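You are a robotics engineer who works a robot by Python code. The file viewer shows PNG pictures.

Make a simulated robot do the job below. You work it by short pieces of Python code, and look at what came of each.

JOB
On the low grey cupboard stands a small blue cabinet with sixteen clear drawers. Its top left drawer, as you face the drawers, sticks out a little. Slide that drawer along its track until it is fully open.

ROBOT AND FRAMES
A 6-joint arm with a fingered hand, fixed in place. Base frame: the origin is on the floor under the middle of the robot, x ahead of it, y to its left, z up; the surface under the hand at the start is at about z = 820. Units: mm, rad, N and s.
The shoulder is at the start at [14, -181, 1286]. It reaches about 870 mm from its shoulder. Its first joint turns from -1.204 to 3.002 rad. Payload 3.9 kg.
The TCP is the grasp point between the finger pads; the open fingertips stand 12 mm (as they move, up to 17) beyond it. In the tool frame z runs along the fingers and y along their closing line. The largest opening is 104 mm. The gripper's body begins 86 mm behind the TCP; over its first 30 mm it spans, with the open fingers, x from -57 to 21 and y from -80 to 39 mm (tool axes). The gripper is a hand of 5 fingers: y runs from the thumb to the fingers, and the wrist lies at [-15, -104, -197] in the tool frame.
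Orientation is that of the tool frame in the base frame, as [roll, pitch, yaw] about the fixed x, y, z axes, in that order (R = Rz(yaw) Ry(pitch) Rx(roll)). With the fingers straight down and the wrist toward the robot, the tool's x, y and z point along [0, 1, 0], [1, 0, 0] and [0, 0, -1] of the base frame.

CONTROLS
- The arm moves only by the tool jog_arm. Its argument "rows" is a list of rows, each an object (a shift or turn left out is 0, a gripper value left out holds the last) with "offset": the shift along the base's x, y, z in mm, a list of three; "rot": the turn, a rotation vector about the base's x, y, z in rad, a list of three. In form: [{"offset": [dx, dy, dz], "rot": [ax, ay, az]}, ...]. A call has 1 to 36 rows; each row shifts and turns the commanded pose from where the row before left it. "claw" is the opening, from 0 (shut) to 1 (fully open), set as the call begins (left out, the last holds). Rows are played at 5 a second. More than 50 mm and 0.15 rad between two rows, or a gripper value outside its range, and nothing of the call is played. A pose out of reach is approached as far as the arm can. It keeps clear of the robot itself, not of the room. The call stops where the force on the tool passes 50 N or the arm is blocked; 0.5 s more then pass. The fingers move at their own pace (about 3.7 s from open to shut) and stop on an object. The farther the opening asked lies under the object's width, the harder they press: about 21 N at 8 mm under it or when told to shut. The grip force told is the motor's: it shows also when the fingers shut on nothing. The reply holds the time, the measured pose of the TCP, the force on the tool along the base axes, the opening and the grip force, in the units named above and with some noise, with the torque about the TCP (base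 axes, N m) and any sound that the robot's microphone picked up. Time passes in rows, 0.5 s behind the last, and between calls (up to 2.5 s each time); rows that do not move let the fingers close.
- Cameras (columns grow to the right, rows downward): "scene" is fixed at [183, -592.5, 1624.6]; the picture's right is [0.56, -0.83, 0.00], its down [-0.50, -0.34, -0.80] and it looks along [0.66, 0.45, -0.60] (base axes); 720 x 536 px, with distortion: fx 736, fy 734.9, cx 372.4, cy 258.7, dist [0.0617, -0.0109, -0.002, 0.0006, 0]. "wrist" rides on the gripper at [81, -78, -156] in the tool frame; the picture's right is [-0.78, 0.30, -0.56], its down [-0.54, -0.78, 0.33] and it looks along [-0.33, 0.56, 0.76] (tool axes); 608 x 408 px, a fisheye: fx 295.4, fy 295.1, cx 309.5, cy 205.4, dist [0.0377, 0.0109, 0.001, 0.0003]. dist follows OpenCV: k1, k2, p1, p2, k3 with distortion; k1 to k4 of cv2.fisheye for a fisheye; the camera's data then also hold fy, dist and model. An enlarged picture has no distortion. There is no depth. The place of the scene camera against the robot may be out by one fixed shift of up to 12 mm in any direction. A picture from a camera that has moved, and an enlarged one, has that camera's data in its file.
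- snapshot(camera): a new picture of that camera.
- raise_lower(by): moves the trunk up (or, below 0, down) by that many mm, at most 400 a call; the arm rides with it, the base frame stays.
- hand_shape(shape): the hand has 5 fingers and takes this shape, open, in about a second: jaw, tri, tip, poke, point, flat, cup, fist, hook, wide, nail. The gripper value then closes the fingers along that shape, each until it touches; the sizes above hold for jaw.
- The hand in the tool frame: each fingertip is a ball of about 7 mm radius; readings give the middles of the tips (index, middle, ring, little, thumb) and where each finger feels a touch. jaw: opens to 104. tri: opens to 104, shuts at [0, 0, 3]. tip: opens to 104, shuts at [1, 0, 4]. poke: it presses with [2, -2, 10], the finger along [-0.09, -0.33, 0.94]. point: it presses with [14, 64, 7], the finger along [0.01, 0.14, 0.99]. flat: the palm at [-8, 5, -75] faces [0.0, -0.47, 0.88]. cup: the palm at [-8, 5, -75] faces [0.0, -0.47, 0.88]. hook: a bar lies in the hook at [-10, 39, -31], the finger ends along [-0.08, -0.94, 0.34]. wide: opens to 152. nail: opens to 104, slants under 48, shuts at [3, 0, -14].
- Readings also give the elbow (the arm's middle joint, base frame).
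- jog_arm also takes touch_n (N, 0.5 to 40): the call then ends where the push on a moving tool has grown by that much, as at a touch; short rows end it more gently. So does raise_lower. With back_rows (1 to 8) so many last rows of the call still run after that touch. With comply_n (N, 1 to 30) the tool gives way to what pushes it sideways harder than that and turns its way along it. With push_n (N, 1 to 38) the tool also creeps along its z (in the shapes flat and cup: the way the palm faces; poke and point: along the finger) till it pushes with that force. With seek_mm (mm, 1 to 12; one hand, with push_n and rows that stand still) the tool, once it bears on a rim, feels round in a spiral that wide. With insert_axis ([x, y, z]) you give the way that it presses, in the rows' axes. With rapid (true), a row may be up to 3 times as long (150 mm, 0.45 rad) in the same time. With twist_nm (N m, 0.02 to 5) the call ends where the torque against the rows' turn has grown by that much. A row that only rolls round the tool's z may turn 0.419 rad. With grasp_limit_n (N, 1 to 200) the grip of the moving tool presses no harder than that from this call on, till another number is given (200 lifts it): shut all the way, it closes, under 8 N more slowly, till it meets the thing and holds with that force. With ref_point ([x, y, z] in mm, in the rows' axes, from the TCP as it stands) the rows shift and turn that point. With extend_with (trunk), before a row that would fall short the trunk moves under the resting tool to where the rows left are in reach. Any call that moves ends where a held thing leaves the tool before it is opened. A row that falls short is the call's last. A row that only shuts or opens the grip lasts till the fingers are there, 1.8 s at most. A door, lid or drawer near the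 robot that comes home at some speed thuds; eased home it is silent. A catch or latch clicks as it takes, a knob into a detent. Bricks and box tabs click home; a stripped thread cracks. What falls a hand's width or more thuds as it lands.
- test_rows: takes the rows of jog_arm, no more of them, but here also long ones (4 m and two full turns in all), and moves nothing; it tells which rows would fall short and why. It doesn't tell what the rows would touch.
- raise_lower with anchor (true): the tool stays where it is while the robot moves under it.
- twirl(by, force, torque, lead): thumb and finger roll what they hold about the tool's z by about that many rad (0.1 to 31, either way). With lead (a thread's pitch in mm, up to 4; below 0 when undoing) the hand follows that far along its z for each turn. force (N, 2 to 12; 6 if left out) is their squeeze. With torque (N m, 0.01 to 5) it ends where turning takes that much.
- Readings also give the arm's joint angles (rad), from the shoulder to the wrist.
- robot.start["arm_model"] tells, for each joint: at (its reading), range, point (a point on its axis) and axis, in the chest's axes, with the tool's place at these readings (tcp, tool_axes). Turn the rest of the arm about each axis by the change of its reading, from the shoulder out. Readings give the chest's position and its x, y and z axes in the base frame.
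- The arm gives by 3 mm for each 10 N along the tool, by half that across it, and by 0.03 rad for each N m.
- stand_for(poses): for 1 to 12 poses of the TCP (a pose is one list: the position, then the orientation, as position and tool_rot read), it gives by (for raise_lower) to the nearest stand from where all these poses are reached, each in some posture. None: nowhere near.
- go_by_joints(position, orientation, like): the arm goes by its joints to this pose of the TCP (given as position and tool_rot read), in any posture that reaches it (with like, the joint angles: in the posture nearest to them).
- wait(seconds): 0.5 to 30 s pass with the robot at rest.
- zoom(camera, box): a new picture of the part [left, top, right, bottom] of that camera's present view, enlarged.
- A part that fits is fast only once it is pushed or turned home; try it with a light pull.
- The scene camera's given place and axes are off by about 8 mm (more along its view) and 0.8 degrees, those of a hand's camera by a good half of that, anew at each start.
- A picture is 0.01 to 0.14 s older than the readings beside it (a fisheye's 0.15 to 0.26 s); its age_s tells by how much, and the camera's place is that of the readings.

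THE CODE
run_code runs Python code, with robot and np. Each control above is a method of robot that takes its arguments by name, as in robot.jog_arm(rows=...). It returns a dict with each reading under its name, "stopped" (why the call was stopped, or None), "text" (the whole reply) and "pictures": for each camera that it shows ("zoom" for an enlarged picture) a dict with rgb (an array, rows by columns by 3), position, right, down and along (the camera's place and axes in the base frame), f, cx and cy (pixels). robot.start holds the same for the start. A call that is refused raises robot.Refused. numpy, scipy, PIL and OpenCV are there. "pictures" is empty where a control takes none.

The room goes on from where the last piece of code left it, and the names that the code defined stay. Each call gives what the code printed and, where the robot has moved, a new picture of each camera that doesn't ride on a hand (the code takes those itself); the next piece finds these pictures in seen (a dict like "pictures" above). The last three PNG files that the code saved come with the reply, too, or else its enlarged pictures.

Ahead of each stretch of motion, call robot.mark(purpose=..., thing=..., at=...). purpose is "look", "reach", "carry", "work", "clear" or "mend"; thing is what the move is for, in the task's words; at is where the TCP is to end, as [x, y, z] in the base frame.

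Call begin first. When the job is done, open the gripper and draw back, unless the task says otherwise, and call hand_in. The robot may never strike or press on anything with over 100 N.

Request:
begin()

```text
The code runs in /workdir/runs/start0.
t: 0.0
position: [598.6, -128.7, 1258.0]
tool_rot: [3.141, -0.001, 1.569]
ft_force: [0.6, 0.0, 0.2]
ft_torque: [0.0, 0.02, -0.02]
grip_width: 103.8
gripper_force: 0.0
shape: jaw
fingertips: [[5.9, 57.7, 3.8], [-10.7, 58.0, 3.8], [-28.0, 59.2, 0.5], [-42.8, 57.5, -19.2], [-0.3, -59.4, 2.4]]
joint angles: [1.223, -0.258, 0.0, 1.447, -0.244, -2.012, 0.035]
elbow: [324.1, -98.1, 1201.8]
trunk travel left (down, up): [-389.0, 69.0]
chest position: [-23.1, -2.0, 1285.4]
chest axes: [[0.9999, -0.0002, -0.0155], [0.0002, 1.0, 0.0014], [0.0155, -0.0014, 0.9999]]
at 0 s; pictures: scene
```

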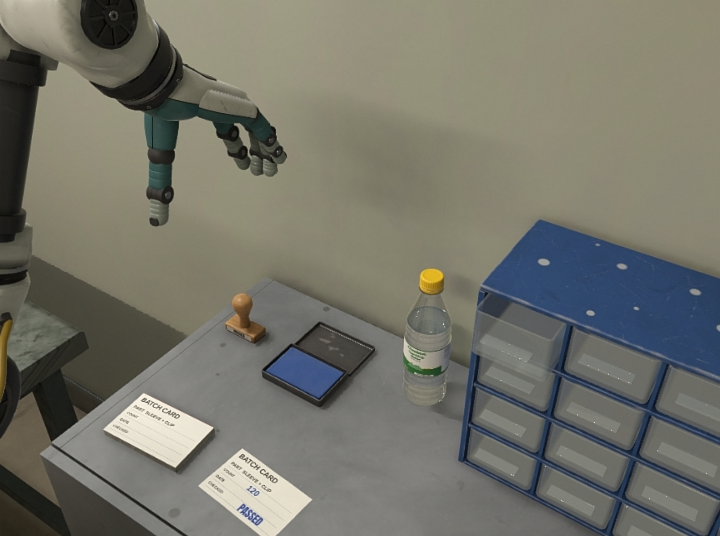

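```python
from PIL import Image
print(robot.start.keys())
print(robot.start['arm_model'])
s=robot.start['pictures']['scene']
print({k:v for k,v in s.items() if k!='rgb'})
z=robot.zoom(camera='scene',box=[450,260,610,420]); Image.fromarray(z['pictures']['zoom']['rgb']).save('z1.png')
z1=z['pictures']['zoom'];print({k:v for k,v in z1.items() if k!='rgb'},z1['rgb'].shape)
z=robot.zoom(camera='scene',box=[400,200,720,536]); Image.fromarray(z['pictures']['zoom']['rgb']).save('z2.png')
z2=z['pictures']['zoom'];print({k:v for k,v in z2.items() if k!='rgb'},z2['rgb'].shape)
w=robot.snapshot(camera='wrist'); w0=w['pictures']['wrist']; Image.fromarray(w0['rgb']).save('w0.png')
print({k:v for k,v in w0.items() if k!='rgb'})
print(w['text'])
```

```text
dict_keys(['stopped', 'text', 't', 'position', 'tool_rot', 'ft_force', 'ft_torque', 'grip_width', 'gripper_force', 'shape', 'fingertips', 'joint angles', 'elbow', 'trunk travel left (down, up)', 'chest position', 'chest axes', 'pictures', 'arm_model'])
{'at': [1.22348, -0.25901, 0.0, 1.44723, -0.24347, -2.01271, 0.03421], 'range': [[-1.15192, 2.96706], [-0.40143, 2.56563], [0.0, 0.0], [0.03491, 2.51327], [-2.86234, 2.86234], [-2.00713, 2.00713], [-3.00197, 3.00197]], 'point': [[37.6, -109.8, 1.2], [37.6, -179.5, 1.3], [127.9, -154.2, -31.2], [348.7, -94.9, -79.1], [417.9, -84.2, -5.6], [511.8, -139.1, 180.0], [545.7, -139.2, 136.6]], 'axis': [[0.0, -1.0, 0.0014], [-0.3387, -0.0013, -0.9409], [0.0, 0.0, 0.0], [0.2409, -0.9668, -0.0854], [0.4481, 0.0328, 0.8934], [0.0262, -0.9994, 0.0235], [0.6161, -0.0023, -0.7877]], 'slides': [False, False, False, False, False, False, False], 'tcp': [619.8, -124.7, -15.4], 'tool_axes': [[0.0007, 1.0, -0.0024], [0.9998, -0.0007, 0.018], [0.018, -0.0024, -0.9998]]}
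{'position': array([ 183. , -592.5, 1624.6]), 'right': array([ 0.562 , -0.8271,  0.    ]), 'down': array([-0.4972, -0.3378, -0.7992]), 'along': array([ 0.661 ,  0.4492, -0.6011]), 'f': 736.0, 'cx': 372.4, 'cy': 258.7, 'fy': 734.9, 'dist': array([ 0.0617, -0.0109, -0.002 ,  0.0006,  0.    ]), 'model': 'radial', 'age_s': 0.083}
{'position': array([ 183. , -592.5, 1624.6]), 'right': array([ 0.562 , -0.8271,  0.    ]), 'down': array([-0.4972, -0.3378, -0.7992]), 'along': array([ 0.661 ,  0.4492, -0.6011]), 'f': 2486.2, 'cx': -169.3, 'cy': -4.6, 'age_s': 0.083} (540, 720, 3)
{'position': array([ 183. , -592.5, 1624.6]), 'right': array([ 0.562 , -0.8271,  0.    ]), 'down': array([-0.4972, -0.3378, -0.7992]), 'along': array([ 0.661 ,  0.4492, -0.6011]), 'f': 1187.6, 'cx': 120.5, 'cy': 94.6, 'age_s': 0.083} (540, 720, 3)
{'position': array([ 520.4,  -47.5, 1414.6]), 'right': array([ 0.2966, -0.7759,  0.5569]), 'down': array([-0.7762, -0.5355, -0.3328]), 'along': array([ 0.5564, -0.3335, -0.761 ]), 'f': 295.4, 'cx': 309.5, 'cy': 205.4, 'fy': 295.1, 'dist': array([0.0377, 0.0109, 0.001 , 0.0003]), 'model': 'fisheye', 'age_s': 0.204}
taken
at 0 s; pictures: z1.png, z2.png, w0.png
```

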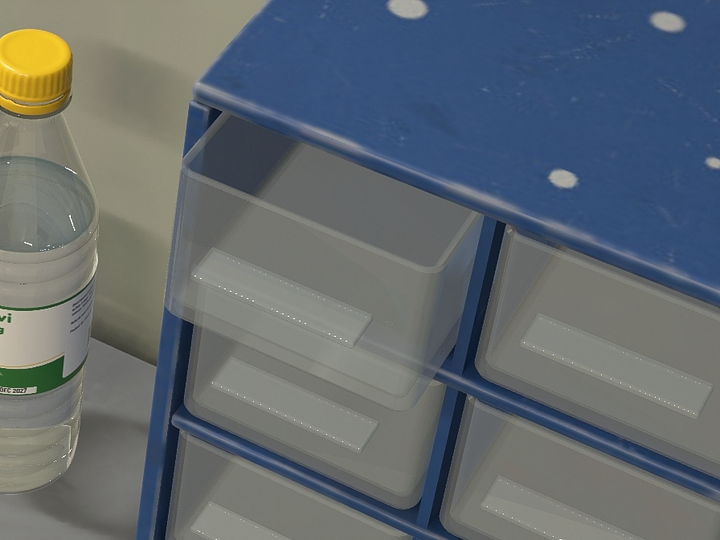

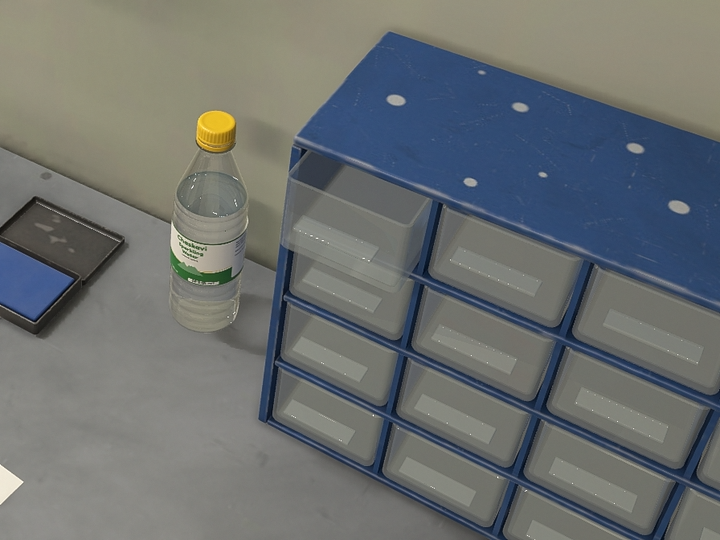

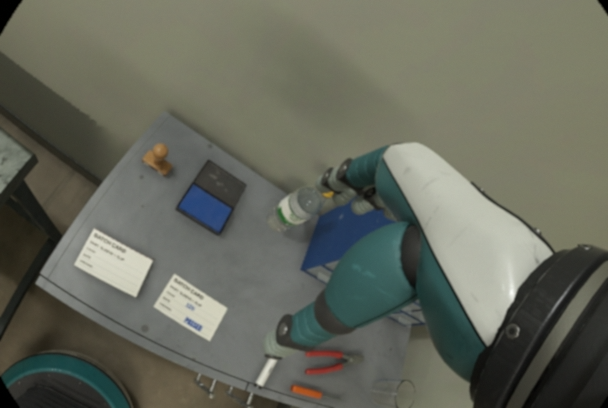

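```python
import cv2
def ray(c,u,v):
    if c.get('model')=='fisheye':
        K=np.array([[c['f'],0,c['cx']],[0,c['fy'],c['cy']],[0,0,1.]])
        x,y=cv2.fisheye.undistortPoints(np.array([[[u,v]]],float),K,np.array(c['dist']))[0,0]
    elif c.get('model')=='radial':
        K=np.array([[c['f'],0,c['cx']],[0,c['fy'],c['cy']],[0,0,1.]])
        x,y=cv2.undistortPoints(np.array([[[u,v]]],float),K,np.array(c['dist']))[0,0]
    else:
        x=(u-c['cx'])/c['f'];y=(v-c['cy'])/c['f']
    d=x*np.array(c['right'])+y*np.array(c['down'])+np.array(c['along'])
    return np.array(c['position'],float),d/np.linalg.norm(d)
def onz(c,u,v,z):
    p,d=ray(c,u,v);return p+d*(z-p[2])/d[2]
def onplane(c,u,v,p0,n):
    p,d=ray(c,u,v);return p+d*np.dot(np.array(p0)-p,n)/np.dot(d,n)
def proj(c,P):
    P=np.atleast_2d(np.array(P,float))-c['position']
    X=np.stack([P@c['right'],P@c['down'],P@c['along']],1)
    if c.get('model')=='fisheye':
        K=np.array([[c['f'],0,c['cx']],[0,c['fy'],c['cy']],[0,0,1.]])
        return cv2.fisheye.projectPoints(X[None],np.zeros(3),np.zeros(3),K,np.array(c['dist']))[0][0]
    if c.get('model')=='radial':
        K=np.array([[c['f'],0,c['cx']],[0,c['fy'],c['cy']],[0,0,1.]])
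        return cv2.projectPoints(X,np.zeros(3),np.zeros(3),K,np.array(c['dist']))[0][:,0]
    return np.stack([c['f']*X[:,0]/X[:,2]+c['cx'],c['f']*X[:,1]/X[:,2]+c['cy']],1)
def tri(rs):
    A=np.zeros((3,3));b=np.zeros(3)
    for p,d in rs:
        M=np.eye(3)-np.outer(d,d);A+=M;b+=M@p
    X=np.linalg.solve(A,b)
    return X,[np.linalg.norm(np.cross(X-p,d)) for p,d in rs]
np.set_printoptions(precision=3,suppress=True,linewidth=150)
def zoom(cam,box,name):
    c=robot.zoom(camera=cam,box=box)['pictures']['zoom'];Image.fromarray(c['rgb']).save(name);return c
z3=zoom('scene',[462,280,582,390],'z3.png')
z4=zoom('wrist',[250,170,450,340],'z4.png')
z5=zoom('scene',[440,420,600,536],'z5.png')
print('base corner',onz(z2,261,421,820))
print('base front', onz(z2,380,477,820), onz(z2,490,537,820))
print('bottle',onz(z2,205,310,820))
for uv in [(41,455),(270,279),(113,430),(157,393)]: print(uv,onz(s,*uv,820))
for uv in [(37,282),(167,112),(302,269),(411,326)]: print(uv,onz(w0,*uv,820))
```

```text
base corner [ 762.21  -339.079  820.   ]
base front [ 767.59  -442.813  820.   ] [ 765.44  -533.394  820.   ]
bottle [ 841.741 -237.594  820.   ]
(41, 455) [460.594 128.265 820.   ]
(270, 279) [917.814 123.855 820.   ]
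(113, 430) [540.932  83.147 820.   ]
(157, 393) [621.741  84.872 820.   ]
(37, 282) [484.415 124.47  820.   ]
(167, 112) [943.365 122.717 820.   ]
(302, 269) [ 786.203 -349.375  820.   ]
(411, 326) [ 793.07  -780.552  820.   ]
at 0 s; pictures: z3.png, z4.png, z5.png
```

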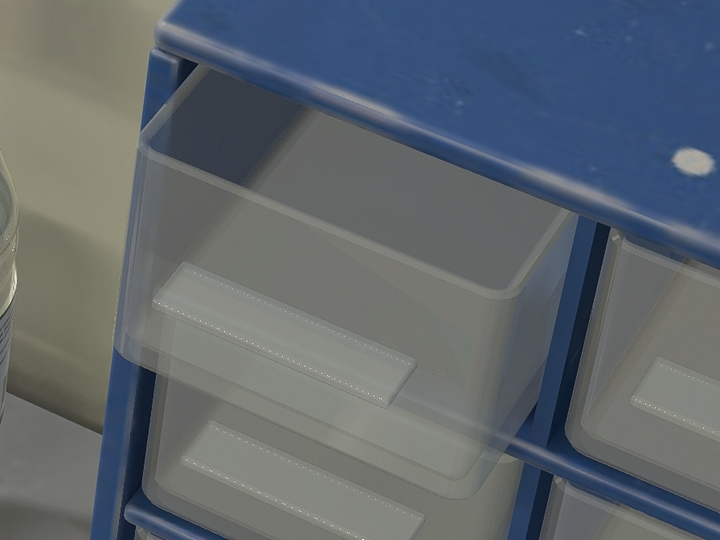

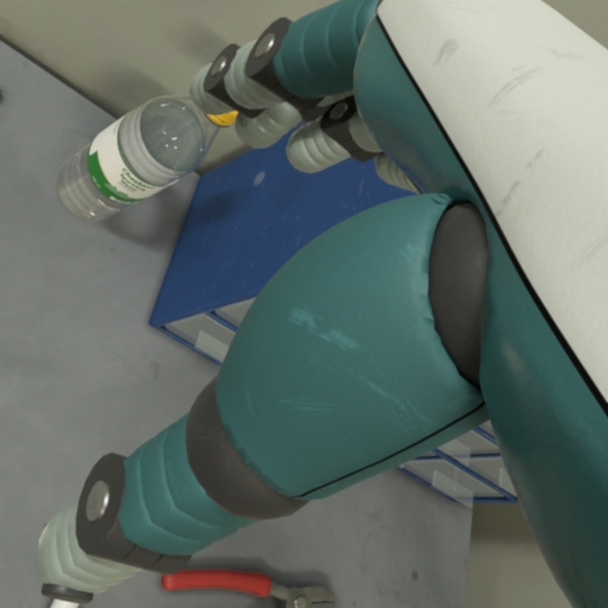

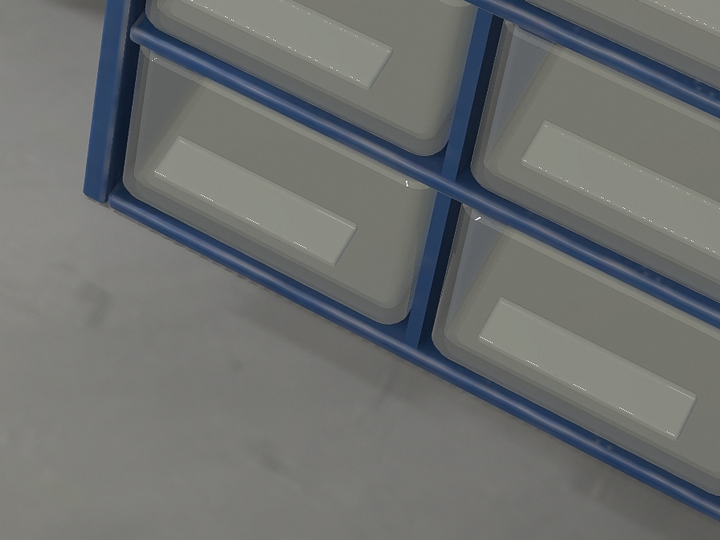

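```python
from scipy.spatial.transform import Rotation as Rot
for uv in [(84,194),(103,203),(108,207),(415,361),(719,516)]: print(uv,onz(z5,*uv,820))
p0=[763,0,0];n=[1,0,0]
print('top left corner',onplane(z3,156,45,p0,n), onplane(z3,157,25,p0,n))
print('top edge under', onplane(z3,600,222,p0,n), onplane(z3,719,266,p0,n), onplane(z2,719,305,p0,n))
print('shelf', onplane(z3,535,452,p0,n), onplane(z3,135,512,p0,n))
zt=onplane(z3,157,25,p0,n)[2]
print('top back', onz(z2,388,32,zt), onz(z2,719,140,zt))
for zz in [zt-8,zt-12]:
    print(zz,[onz(z3,*uv,zz) for uv in [(142,147),(205,68),(508,297),(572,213),(300,208)]])
st=robot.start
R0=Rot.from_euler('xyz',st['tool_rot']).as_matrix();P0=np.array(st['position'])
tips=np.array(st['fingertips'])@R0.T+P0
print(tips)
z6=zoom('scene',[130,100,310,235],'z6.png')
from PIL import ImageDraw
def draw(c,pts,name,r=4,lines=[],sc=1):
    im=Image.fromarray(c['rgb']).copy()
    if sc!=1: im=im.resize((im.width*sc,im.height*sc),Image.BICUBIC)
    d=ImageDraw.Draw(im)
    if len(pts):
      for u,v in (proj(c,pts)+.5)*sc-.5: d.ellipse([u-r,v-r,u+r,v+r],outline='red')
    for L in lines:
        q=(proj(c,np.linspace(L[0],L[1],12))+.5)*sc-.5; d.line([tuple(a) for a in q],fill='yellow')
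    im.save(name)
draw(z6,tips,'z6.png')
draw(w0,tips,'w0.png',sc=2)
```

```text
(84, 194) [ 762.283 -336.69   820.   ]
(103, 203) [ 762.583 -342.858  820.   ]
(108, 207) [ 762.15  -344.755  820.   ]
(415, 361) [ 764.216 -441.119  820.   ]
(719, 516) [ 765.371 -529.001  820.   ]
top left corner [ 763.    -339.987 1115.43 ] [ 763.    -339.687 1121.006]
top edge under [ 763.    -444.012 1115.501] [ 763.    -469.7   1116.394] [ 763.    -611.109 1121.457]
shelf [ 763.    -440.761 1045.547] [ 763.    -348.355  971.519]
top back [ 916.17  -339.604 1121.006] [ 920.643 -576.983 1121.006]
1113.006304099164 [array([ 733.127, -352.426, 1113.006]), array([ 764.691, -351.495, 1113.006]), array([ 733.579, -436.458, 1113.006]), array([ 765.196, -437.319, 1113.006]), array([ 734.403, -389.202, 1113.006])]
1109.006304099164 [array([ 737.428, -350.549, 1109.006]), array([ 769.239, -349.611, 1109.006]), array([ 737.884, -435.238, 1109.006]), array([ 769.748, -436.106, 1109.006]), array([ 738.714, -387.613, 1109.006])]
[[ 656.313 -122.9   1254.24 ]
 [ 656.583 -139.5   1254.224]
 [ 657.75  -156.806 1257.507]
 [ 656.012 -171.622 1277.191]
 [ 539.201 -128.891 1255.564]]
at 0 s; pictures: z6.png, w0.png
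```

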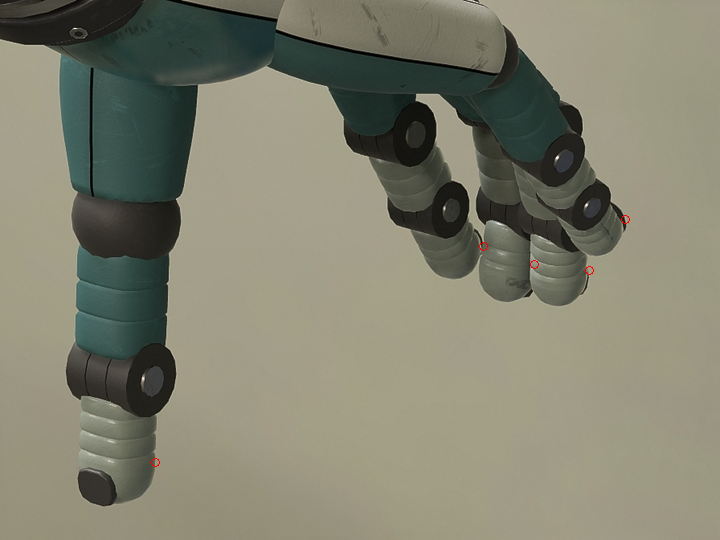

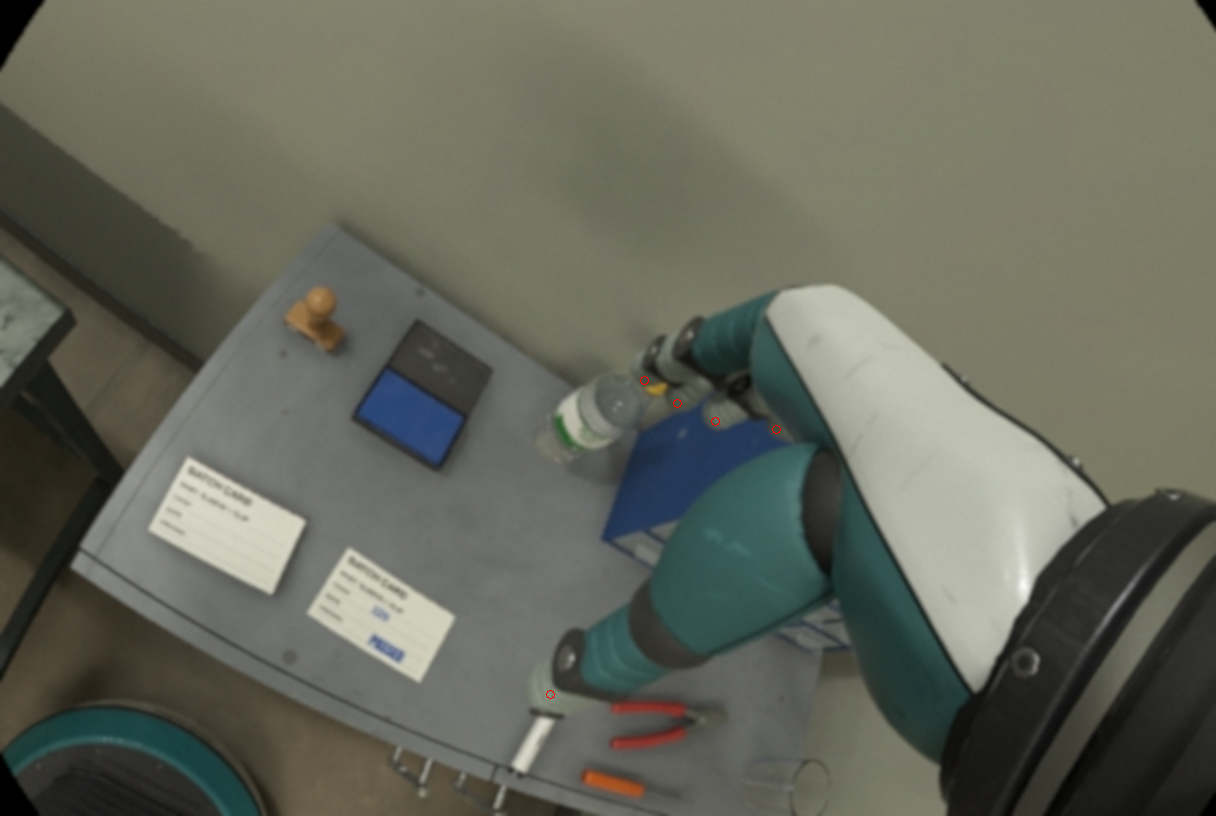

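```python
z7=zoom('scene',[90,360,325,536],'z7.png')
z8=zoom('wrist',[60,195,240,365],'z8.png')
z9=zoom('scene',[200,265,400,415],'z9.png')
```

```text
at 0 s; pictures: z7.png, z8.png, z9.png
```

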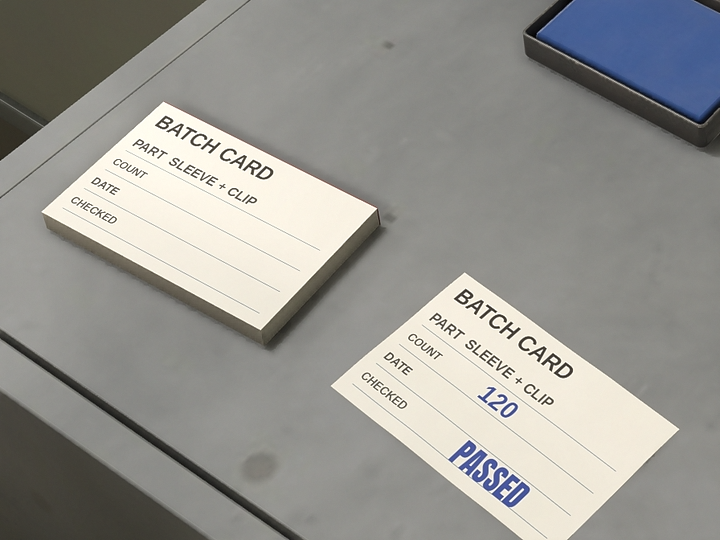

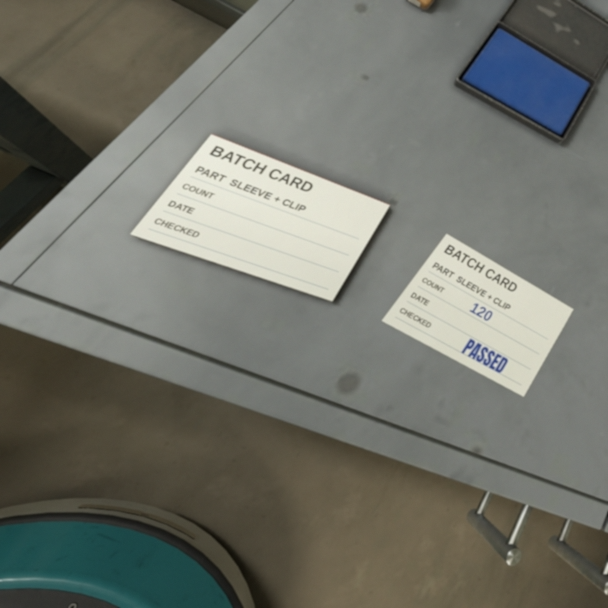

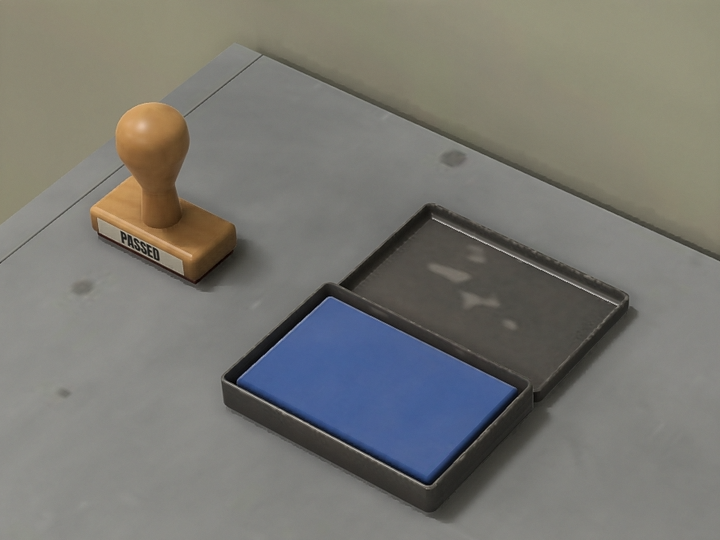

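```python
z10=zoom('wrist',[125,100,265,240],'z10.png')
def Rt(tilt,yaw=0):
    t=np.radians(tilt)
    z=np.array([np.sin(t),0,-np.cos(t)]);x=np.array([0,1.,0]);y=np.cross(z,x)
    return Rot.from_euler('z',yaw,degrees=True).as_matrix()@np.stack([x,y,z],1)
for tilt in [10,15,20,25,30,40]:
    rv=Rot.from_matrix(Rt(tilt)@R0.T).as_rotvec()
    rows=[{'offset':list(np.array([745,-392,1165])-P0),'rot':list(rv)},{'offset':[5,0,-60]},{'offset':[-50,0,0]},{'offset':[-60,0,0]},{'offset':[0,0,50]}]
    print(tilt,robot.test_rows(rows=rows)['text'])
```

```text
10 every row is in reach
fingertips at the last pose, as now bent (base frame): [[696.0, -384.0, 1164.0], [697.0, -401.0, 1163.0], [696.0, -418.0, 1167.0], [691.0, -433.0, 1185.0], [580.0, -390.0, 1144.0]]
15 every row is in reach
fingertips at the last pose, as now bent (base frame): [[695.0, -384.0, 1169.0], [696.0, -401.0, 1168.0], [695.0, -418.0, 1172.0], [688.0, -433.0, 1190.0], [582.0, -390.0, 1139.0]]
20 every row is in reach
fingertips at the last pose, as now bent (base frame): [[693.0, -384.0, 1174.0], [695.0, -401.0, 1173.0], [693.0, -418.0, 1177.0], [685.0, -433.0, 1194.0], [583.0, -390.0, 1134.0]]
25 every row is in reach
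fingertips at the last pose, as now bent (base frame): [[692.0, -384.0, 1178.0], [693.0, -401.0, 1178.0], [691.0, -418.0, 1182.0], [682.0, -433.0, 1198.0], [585.0, -390.0, 1130.0]]
30 every row is in reach
fingertips at the last pose, as now bent (base frame): [[690.0, -384.0, 1183.0], [691.0, -401.0, 1183.0], [689.0, -418.0, 1186.0], [678.0, -433.0, 1202.0], [588.0, -390.0, 1125.0]]
40 every row is in reach
fingertips at the last pose, as now bent (base frame): [[684.0, -384.0, 1192.0], [686.0, -401.0, 1191.0], [683.0, -418.0, 1195.0], [669.0, -433.0, 1208.0], [594.0, -390.0, 1117.0]]
at 0 s; pictures: scene, z10.png
```

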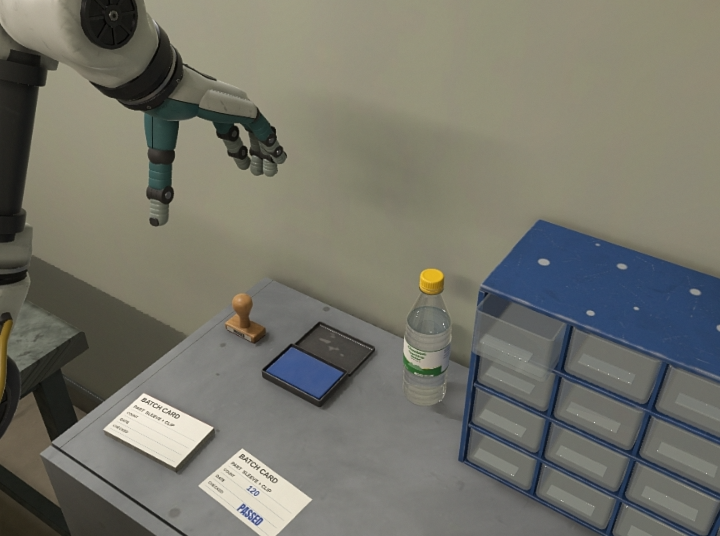

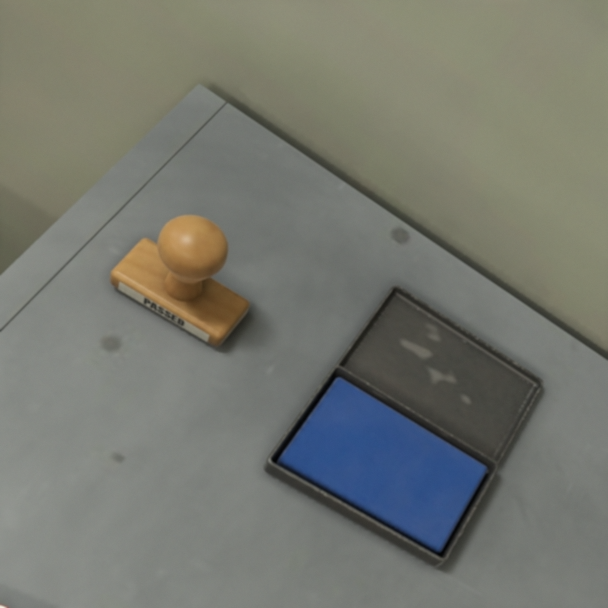

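```python
from scipy.optimize import least_squares
def corr(c,p,Rtool=None):
    # p: shift(3), rotvec(3); for wrist in tool frame
    c=dict(c);t=np.array(p[:3]);r=np.array(p[3:6])
    if Rtool is not None: t=Rtool@t;r=Rtool@r
    M=Rot.from_rotvec(r).as_matrix()
    c['position']=np.array(c['position'])+t
    for k in['right','down','along']:c[k]=M@np.array(c[k])
    return c
# (scene cam, uv, wrist cam, uv, on table, Rtool)
M=[(z7,(464,273),z8,(447,234),1),(z7,(679,430),z8,(574,309),1),(z7,(331,386),z8,(382,321),1),(z7,(259,467),z8,(348,383),1),
(z7,(388,45),z8,(365,77),1),(z7,(163,102),z8,(212,135),0),(z7,(378,208),z8,(390,205),0),(z7,(262,331),z8,(333,301),0),(z7,(41,212),z8,(131,236),0),
(z9,(453,158),z10,(400,235),1),(z9,(82,287),z10,(111,343),1),(z9,(64,393),z10,(118,458),1),(z9,(235,43),z10,(198,84),1),(z9,(262,55),z10,(227,102),1),
(z5,(84,194),z4,(149,323),1)]
tipobs=[(z6,(452,254),tips[0]),(z6,(505,277),tips[1]),(z6,(558,281),tips[2]),(z6,(598,232),tips[3]),(z6,(120,474),tips[4])]
def res(x):
    r=[]
    for cs,us,cw,uw,t in M:
        a=corr(cs,x[:6]);b=corr(cw,x[6:12],R0)
        ra,rb=ray(a,*us),ray(b,*uw)
        X,_=tri([ra,rb]);nn=np.cross(ra[1],rb[1]);nn/=np.linalg.norm(nn)
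        r.append(np.dot(ra[0]-rb[0],nn)/0.8)
        if t:r.append((X[2]-x[12])/1.2)
    for c,u,P in tipobs:
        r+=list((proj(corr(c,x[:6]),P)[0]-u)/5)
    # cabinet's left front edge is vertical
    a=corr(z5,x[:6]);B=onz(a,84,194,x[12]);p,d=ray(corr(z3,x[:6]),149,52);nn=np.cross(d,[0,0,1]);nn/=np.linalg.norm(nn)
    r.append(np.dot(B-p,nn)/0.7)
    r+=list(x[:3]/8)+list(x[3:6]/0.01)+list(x[6:9]/3)+list(x[9:12]/0.006)+[(x[12]-820)/5]
    return np.array(r)
x0=np.zeros(13);x0[12]=820
sol=least_squares(res,x0,x_scale=[1]*3+[.001]*3+[1]*3+[.001]*3+[1]);X=sol.x;print(X,sol.cost);print(sol.fun)
def geom(X):
    a5=corr(z5,X[:6]);a3=corr(z3,X[:6]);a2=corr(z2,X[:6])
    B=[onz(a5,*uv,X[12]) for uv in [(84,194),(108,207),(415,361),(719,516)]];print('base',B)
    p0=B[1];n=[1,0,0]
    T=onplane(a3,157,25,p0,n);print('top',T,onplane(a3,156,48,p0,n))
    zu=onplane(a3,156,48,p0,n)[2]
    print('top front under edge',[onz(a3,*uv,zu) for uv in [(156,48),(400,144),(600,222),(719,268)]], onz(a2,719,310,zu))
    print('top back', onz(a2,388,32,T[2]), onz(a2,719,140,T[2]))
    for zz in [zu-2,zu-5]:
        print(zz,[onz(a3,*uv,zz) for uv in [(142,147),(205,68),(508,297),(572,213),(300,208)]])
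geom(X)
```

```text
[  1.914   0.628  -1.161  -0.004  -0.008  -0.006  -0.488  -1.522   2.481   0.007   0.004  -0.001 819.272] 4.605277504047216
[ 0.201  0.165  0.23  -0.171 -0.537  0.098 -0.555 -0.439  0.1   -0.146  0.635 -0.571 -0.312  0.446 -0.155 -0.012  0.353  0.355 -0.19   0.148 -0.625
 -0.566  0.528  0.286  0.647  0.246  0.202  0.739 -0.233 -0.192  0.241  0.282 -0.432 -0.117  0.165 -0.249  0.076  0.239  0.079 -0.145 -0.4   -0.804
 -0.576 -0.163 -0.507  0.827  1.236  0.672 -0.141 -0.146]
base [array([ 774.484, -341.625,  819.272]), array([ 774.326, -349.712,  819.272]), array([ 776.138, -446.407,  819.272]), array([ 777.054, -534.672,  819.272])]
top [ 774.326 -342.759 1120.167] [ 774.326 -343.189 1113.768]
top front under edge [array([ 774.326, -343.189, 1113.768]), array([ 774.726, -402.027, 1113.768]), array([ 775.241, -447.444, 1113.768]), array([ 775.656, -473.35 , 1113.768])] [ 777.889 -617.25  1113.768]
top back [ 930.358 -342.947 1120.167] [ 934.964 -582.515 1120.167]
1111.7684629866794 [array([ 744.413, -355.372, 1111.768]), array([ 776.493, -354.5  , 1111.768]), array([ 744.752, -439.894, 1111.768]), array([ 776.906, -440.868, 1111.768]), array([ 745.657, -392.352, 1111.768])]
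1108.7684629866794 [array([ 747.693, -353.986, 1108.768]), array([ 779.962, -353.108, 1108.768]), array([ 748.034, -439.003, 1108.768]), array([ 780.377, -439.982, 1108.768]), array([ 748.944, -391.182, 1108.768])]
at 0 s; pictures: none, as the robot has not moved
```

```python
def ease(n): 
    t=np.arange(n+1)/n; return t*t*(3-2*t)
def mkrows(pts,rv=None,s=None):
    rows=[]
    for i in range(1,len(pts)):
        r={'offset':[float(a) for a in pts[i]-pts[i-1]]}
        if rv is not None:r['rot']=[float(a) for a in rv*(s[i]-s[i-1])]
        rows.append(r)
    return rows
Rg=Rt(20);Pp=np.array([740,-390,1150.])
sE=ease(16);C=np.array([728,-385,1235.])
pts=[(1-t)**2*P0+2*t*(1-t)*C+t*t*Pp for t in sE]
rows=mkrows(pts,Rot.from_matrix(Rg@R0.T).as_rotvec(),sE)
print(max(np.linalg.norm(r['offset']) for r in rows))
tr=robot.test_rows(rows=rows)['text'];print(tr)
if tr.startswith('every row'):
    robot.mark(purpose='reach',thing='top left drawer',at=[742,-390,1100])
    r1=robot.jog_arm(rows=rows,claw=0.2);print(r1['text'])
    w1=robot.snapshot(camera='wrist')['pictures']['wrist']
    def pose(r): return np.array(r['position']),Rot.from_euler('xyz',r['tool_rot']).as_matrix()
    P1,R1=pose(r1);tips1=np.array(r1['fingertips'])@R1.T+P1;print(tips1)
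    L=[([747,-354,1110],[747,-440,1110]),([747,-354,1110],[775,-354,1110]),([775,-343,1120],[777,-600,1120]),([775,-343,1120],[930,-343,1120]),([775,-343,1120],[775,-343,820])]
    draw(corr(w1,X[6:12],R1),tips1,'w1.png',lines=L,sc=2)
    z11=zoom('scene',[430,200,630,390],'z11.png')
    draw(corr(z11,X[:6]),tips1,'z11.png')
    z12=zoom('wrist',[240,200,380,340],'z12.png')
```

```text
36.30135727341298
every row is in reach
fingertips at the last pose, as now bent (base frame): [[794.0, -382.0, 1169.0], [795.0, -399.0, 1168.0], [794.0, -416.0, 1172.0], [785.0, -431.0, 1189.0], [683.0, -388.0, 1129.0]]
t: 4.3
position: [739.1, -388.2, 1152.8]
tool_rot: [2.796, 0.004, 1.573]
ft_force: [-0.1, 0.1, 0.0]
ft_torque: [-0.01, -0.01, -0.02]
grip_width: 20.0
gripper_force: 0.0
shape: jaw
fingertips: [[5.7, 17.6, 4.6], [-11.0, 17.5, 3.6], [-27.3, 18.0, 1.2], [-42.3, 19.5, -11.7], [-0.1, -17.3, 3.2]]
joint angles: [1.138, 0.307, 0.0, 1.0, 0.333, -1.161, -0.185]
elbow: [311.4, -283.8, 1179.7]
joints allow a turn about the tool's z of: [1.396, -0.524]
trunk travel left (down, up): [-389.0, 69.0]
chest position: [-24.1, -4.3, 1286.4]
chest axes: [[0.9999, 0.0, -0.0157], [0.0, 1.0, 0.0029], [0.0157, -0.0029, 0.9999]]
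[[ 757.205 -382.454 1154.411]
 [ 756.809 -399.151 1155.385]
 [ 756.502 -415.442 1157.878]
 [ 753.577 -430.397 1170.583]
 [ 723.907 -388.369 1143.929]]
at 4 s; pictures: scene, w1.png, z11.png, z12.png
```

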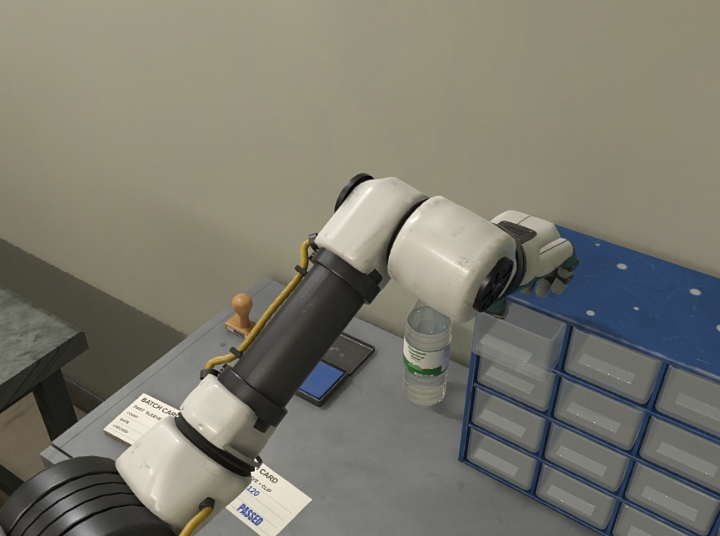

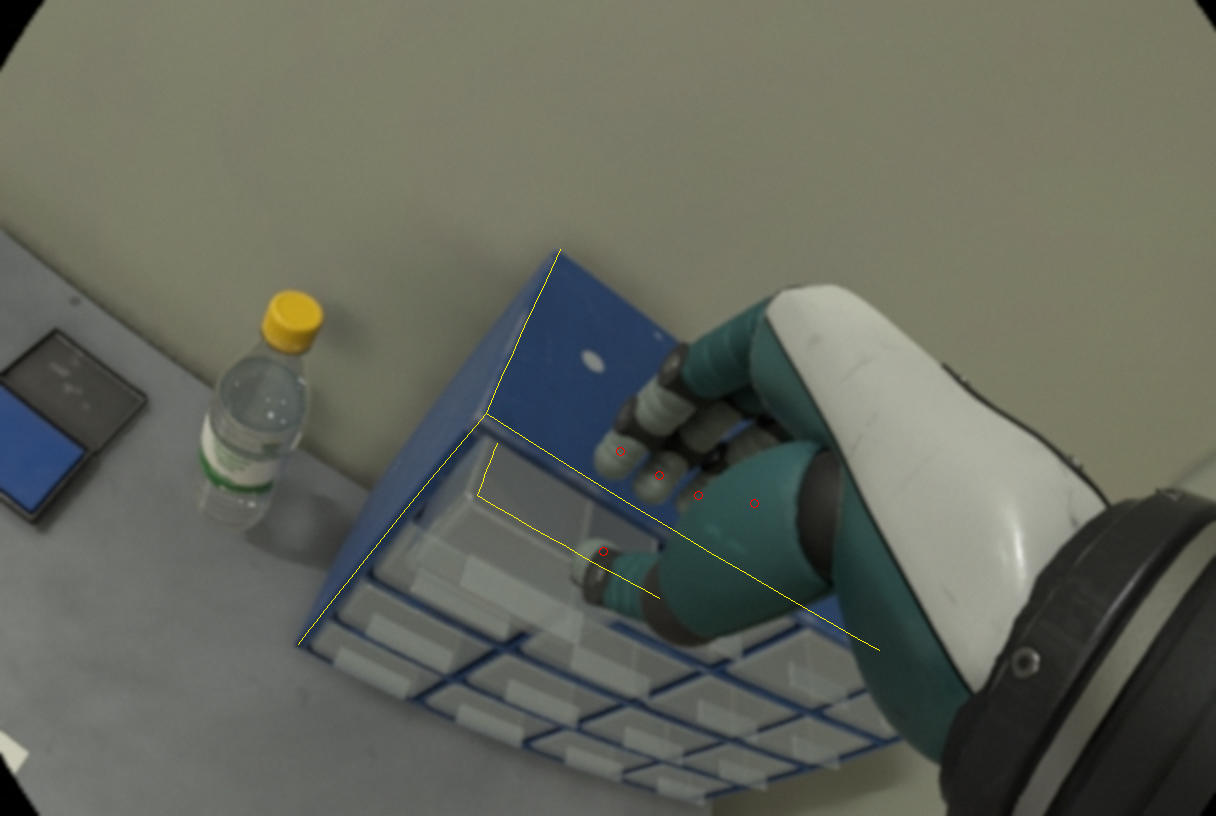

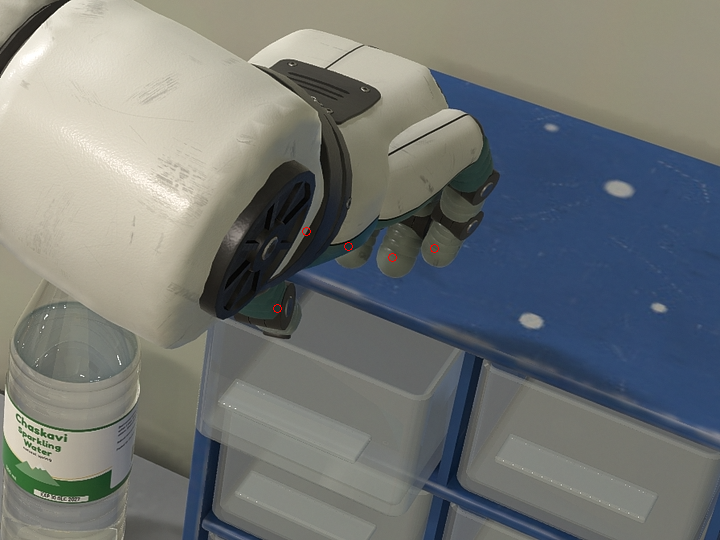

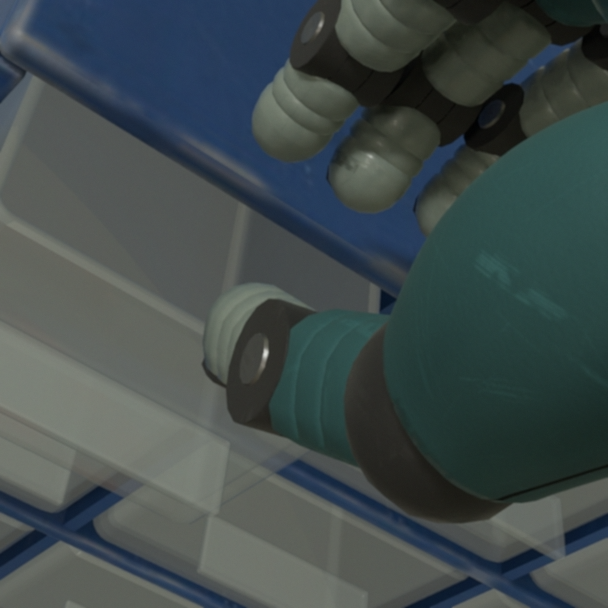

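```python
z13=zoom('wrist',[200,150,360,310],'z13.png')
draw(corr(z13,X[6:12],R1),tips1,'z13b.png',lines=L)
```

```text
at 4 s; pictures: z13.png, z13b.png
```

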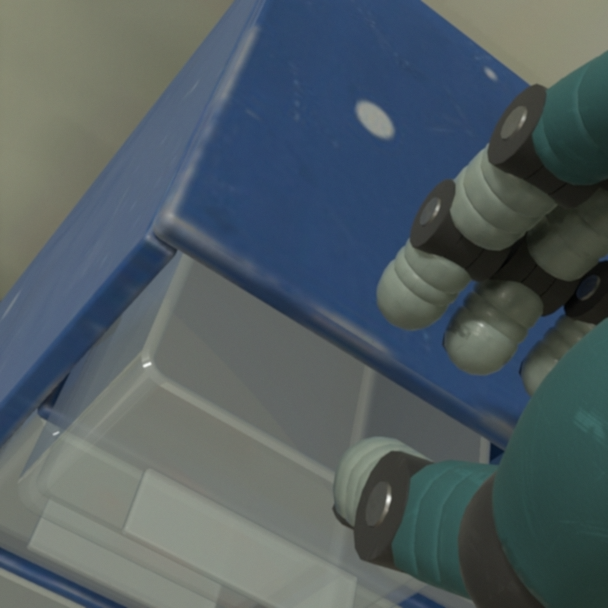

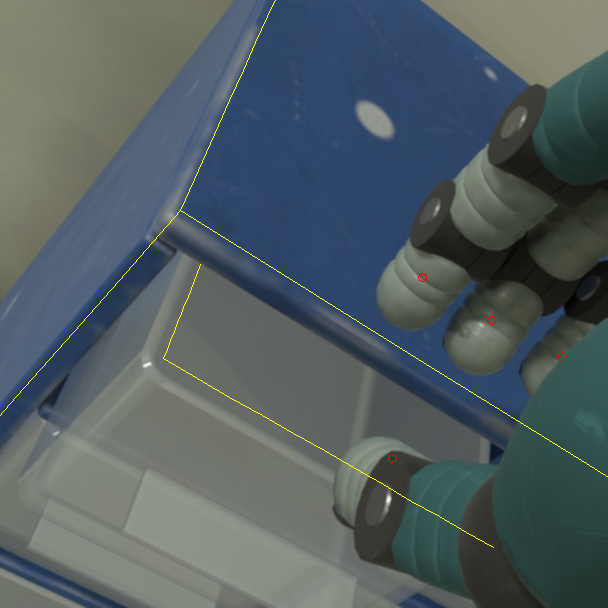

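```python
M2=[(z3,(143,147),z13,(148,364)),(z3,(186,263),z13,(146,468)),(z3,(152,300),z13,(123,531)),(z3,(417,362),z13,(356,578)),(z2,(396,100),z13,(375,119)),(z3,(160,27),z13,(169,214))]
tw=[(z13,(410,297),tips1[0]),(z13,(478,341),tips1[1])]
ts=[(z11,(395,260),tips1[2]),(z11,(438,250),tips1[3])]
def res2(x):
    r=list(res(x))
    for cs,us,cw,uw in M2:
        ra,rb=ray(corr(cs,x[:6]),*us),ray(corr(cw,x[6:12],R1),*uw)
        nn=np.cross(ra[1],rb[1]);nn/=np.linalg.norm(nn);r.append(np.dot(ra[0]-rb[0],nn)/0.8)
    for c,u,P in tw:r+=list((proj(corr(c,x[6:12],R1),P)[0]-u)/6)
    for c,u,P in ts:r+=list((proj(corr(c,x[:6]),P)[0]-u)/3)
    return np.array(r)
sol=least_squares(res2,X,x_scale=[1]*3+[.001]*3+[1]*3+[.001]*3+[1]);X=sol.x;print(X,sol.cost);print(sol.fun)
for cs,us,cw,uw in M2: print(tri([ray(corr(cs,X[:6]),*us),ray(corr(cw,X[6:12],R1),*uw)]))
geom(X)
b=corr(z13,X[6:12],R1)
print([onz(b,*uv,1110) for uv in [(148,364),(186,258),(250,431),(330,474)]])
print([onz(b,*uv,1117) for uv in [(178,249),(340,347),(490,441)]])
```

```text
[  2.952   1.916  -4.012  -0.003  -0.011  -0.005  -1.538   2.171   1.111   0.01    0.007  -0.002 819.84 ] 9.363986481816074
[ 0.439  0.138  0.689 -0.035 -0.463  0.06  -0.609 -0.439  0.17  -0.372  0.432 -0.365 -0.286 -0.047 -0.287  0.283  0.398  0.122 -0.117 -0.073 -0.781
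 -0.438  0.382  0.431  0.898  0.315  0.173  0.927 -0.23   0.007  0.286  0.48  -0.342  0.015 -0.227 -0.127  0.257  0.369  0.24  -0.501 -0.326 -1.089
 -0.531 -0.513  0.724  0.37   1.667  1.187 -0.382 -0.032  0.461 -0.584 -0.641  0.064 -0.165  1.401  0.439 -0.74   0.821 -0.908 -0.046  0.081 -0.227
  0.507]
(array([ 749.332, -352.715, 1108.736]), [np.float64(0.18442537419656171), np.float64(0.18442537419690846)])
(array([ 745.687, -367.38 , 1084.589]), [np.float64(0.23371686731605448), np.float64(0.23371686731616348)])
(array([ 729.591, -367.17 , 1085.804]), [np.float64(0.2563075363765742), np.float64(0.2563075363766878)])
(array([ 745.164, -422.378, 1085.278]), [np.float64(0.025666763973938158), np.float64(0.025666763973950926)])
(array([ 852.022, -381.964, 1121.643]), [np.float64(0.06595100283307709), np.float64(0.06595100283341049)])
(array([ 776.824, -341.748, 1119.57 ]), [np.float64(0.5602493322251542), np.float64(0.56024933222513)])
base [array([ 776.551, -339.96 ,  819.84 ]), array([ 776.393, -348.034,  819.84 ]), array([ 778.197, -444.552,  819.84 ]), array([ 779.105, -532.642,  819.84 ])]
top [ 776.393 -340.953 1119.425] [ 776.393 -341.386 1113.046]
top front under edge [array([ 776.393, -341.386, 1113.046]), array([ 776.77 , -400.208, 1113.046]), array([ 777.268, -445.607, 1113.046]), array([ 777.674, -471.5  , 1113.046])] [ 779.855 -615.293 1113.046]
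top back [ 933.009 -340.848 1119.425] [ 937.482 -580.512 1119.425]
1111.0458849051681 [array([ 746.403, -353.618, 1111.046]), array([ 778.568, -352.689, 1111.046]), array([ 746.713, -438.099, 1111.046]), array([ 778.948, -439.03 , 1111.046]), array([ 747.638, -390.58 , 1111.046])]
1108.0458849051681 [array([ 749.703, -352.223, 1108.046]), array([ 782.057, -351.288, 1108.046]), array([ 750.015, -437.201, 1108.046]), array([ 782.439, -438.137, 1108.046]), array([ 750.945, -389.403, 1108.046])]
[array([ 748.506, -352.463, 1110.   ]), array([ 779.013, -351.259, 1110.   ]), array([ 746.484, -377.056, 1110.   ]), array([ 746.963, -397.006, 1110.   ])]
[array([ 772.853, -347.181, 1117.   ]), array([ 773.325, -389.197, 1117.   ]), array([ 772.888, -433.328, 1117.   ])]
at 4 s; pictures: none, as the robot has not moved
```

```python
Rg=Rt(12);Pg=np.array([742.8,-385.5,1103.5])
for uv,xt in [((430,210),15),((514,121),18)]:
    Q=onplane(b,*uv,P1+R1[:,0]*xt,R1[:,0]);q=R1.T@(Q-P1);print('joint tool',q,'at goal',Pg+Rg@q)
sE=ease(10);d=Pg-P1
sl=np.clip(sE/0.7,0,1)
pts=[P1+np.array([d[0]*a,d[1]*a,d[2]*t]) for t,a in zip(sE,sl)]
rows=mkrows(pts,Rot.from_matrix(Rg@R1.T).as_rotvec(),sl)
tr=robot.test_rows(rows=rows+[{'offset':[-55,0,0]},{'offset':[-55,0,0]},{'offset':[0,0,50]}])['text'];print(tr)
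dip=Pg+Rg@(R1.T@(onplane(b,430,210,P1+R1[:,0]*15,R1[:,0])-P1))
if tr.startswith('every row') and dip[0]<765:
    robot.mark(purpose='reach',thing='top left drawer',at=[float(a) for a in Pg])
    r2=robot.jog_arm(rows=rows,touch_n=3);print(r2['text'])
    P2,R2=pose(r2);tips2=np.array(r2['fingertips'])@R2.T+P2;print(tips2)
    z14=zoom('wrist',[210,150,380,320],'z14.png')
    z15=zoom('scene',[450,240,630,400],'z15.png')
```

```text
joint tool [ 15.     24.935 -10.395] at goal [ 765.029 -370.5   1118.852]
joint tool [ 18.     30.652 -35.987] at goal [ 765.3   -367.5   1145.074]
every row is in reach
fingertips at the last pose, as now bent (base frame): [[650.0, -379.0, 1152.0], [649.0, -396.0, 1152.0], [649.0, -412.0, 1156.0], [649.0, -427.0, 1168.0], [615.0, -385.0, 1146.0]]
at 4 s; pictures: scene
```

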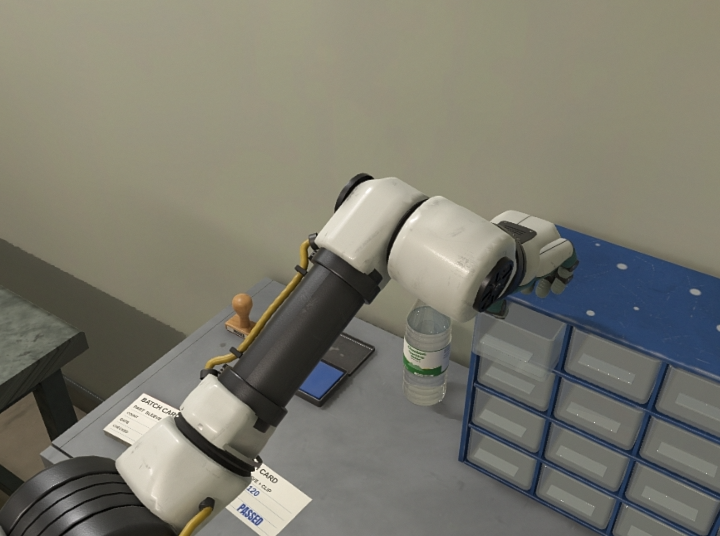

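```python
Rg=Rt(15);Pg=np.array([740.5,-385.5,1104])
sE=ease(10);d=Pg-P1
sl=np.clip(sE/0.7,0,1)
pts=[P1+np.array([d[0]*a,d[1]*a,d[2]*t]) for t,a in zip(sE,sl)]
rows=mkrows(pts,Rot.from_matrix(Rg@R1.T).as_rotvec(),sl)
robot.mark(purpose='reach',thing='top left drawer',at=[float(a) for a in Pg])
r2=robot.jog_arm(rows=rows,touch_n=3);print(r2['text'])
P2,R2=pose(r2);tips2=np.array(r2['fingertips'])@R2.T+P2;print(tips2)
z14=zoom('wrist',[200,150,380,330],'z14.png')
z15=zoom('scene',[450,240,630,400],'z15.png')
```

```text
t: 7.0
position: [739.7, -385.8, 1112.3]
tool_rot: [2.873, -0.003, 1.572]
ft_force: [-0.5, 0.5, -0.5]
ft_torque: [0.02, -0.01, -0.01]
grip_width: 20.1
gripper_force: 0.0
shape: jaw
fingertips: [[5.7, 17.6, 4.6], [-11.0, 17.5, 3.6], [-27.3, 18.0, 1.2], [-42.3, 19.5, -11.7], [-0.1, -17.3, 3.2]]
touch: [-, [-11.1, 35.5, 1.1], -, -, -]
joint angles: [1.148, 0.288, 0.0, 0.888, 0.311, -1.134, -0.199]
elbow: [313.7, -276.8, 1179.4]
joints allow a turn about the tool's z of: [1.222, -0.349]
trunk travel left (down, up): [-389.0, 69.0]
chest position: [-24.1, -4.2, 1286.4]
chest axes: [[0.9999, 0.0001, -0.0157], [0.0, 1.0, 0.0029], [0.0157, -0.0029, 0.9999]]
stopped in row 9: the force on the tool changed by as much as was asked; the commanded pose now lies on the row's line, as far along as the tool got
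[[ 757.883 -380.079 1112.553]
 [ 757.541 -396.782 1113.44 ]
 [ 757.406 -413.089 1115.838]
 [ 755.447 -428.13  1128.628]
 [ 723.87  -385.896 1104.623]]
at 7 s; pictures: scene, z14.png, z15.png
```

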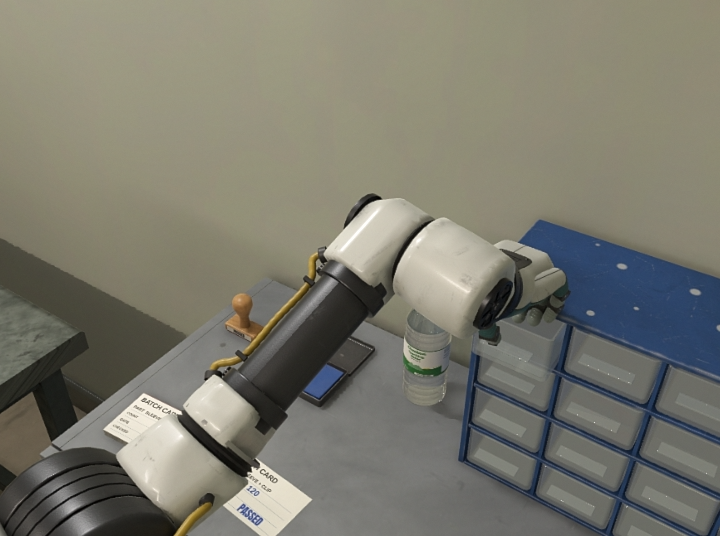

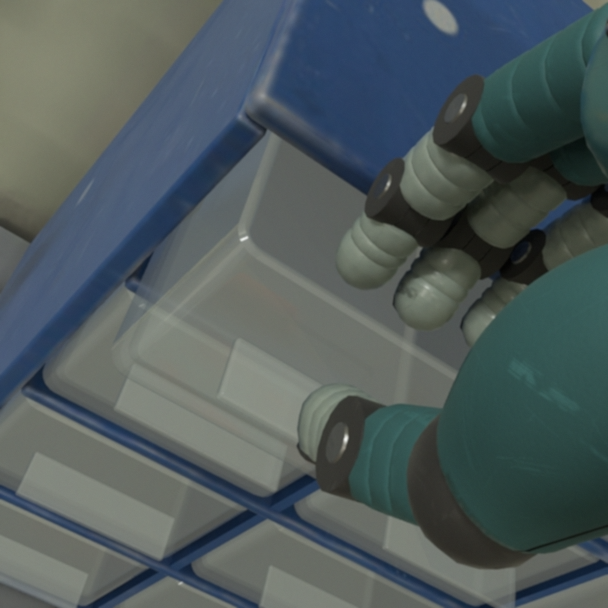

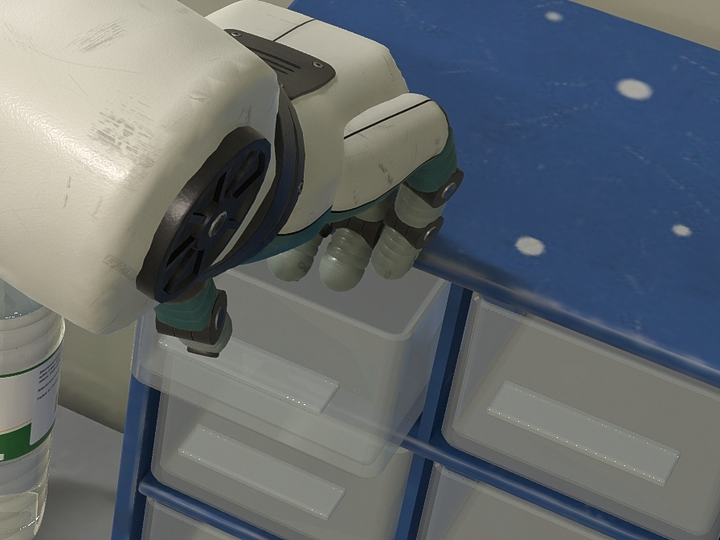

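```python
print(P2+R2@np.array([-11.1,35.5,1.1]))
b2=corr(z14,X[6:12],R2)
print(tri([ray(corr(z3,X[:6]),143,147),ray(b2,244,236)]))
print([onz(b2,*uv,1110) for uv in [(244,236),(330,297),(440,367)]])
print('spot before/after',onz(corr(z2,X[:6]),470,182,1120),onz(corr(z15,X[:6]),529,245,1120))
print('drawer corner before/after',onz(corr(z3,X[:6]),508,297,1110),onz(corr(z15,X[:6]),403,339,1110))
```

```text
[ 774.232 -396.883 1120.627]
(array([ 752.008, -351.557, 1106.297]), [np.float64(0.1744840734970469), np.float64(0.17448407349693318)])
[array([ 748.748, -350.341, 1110.   ]), array([ 746.953, -372.398, 1110.   ]), array([ 746.471, -402.512, 1110.   ])]
spot before/after [ 798.686 -456.515 1120.   ] [ 798.989 -456.31  1120.   ]
drawer corner before/after [ 747.864 -437.786 1110.   ] [ 747.95  -437.887 1110.   ]
at 7 s; pictures: none, as the robot has not moved
```

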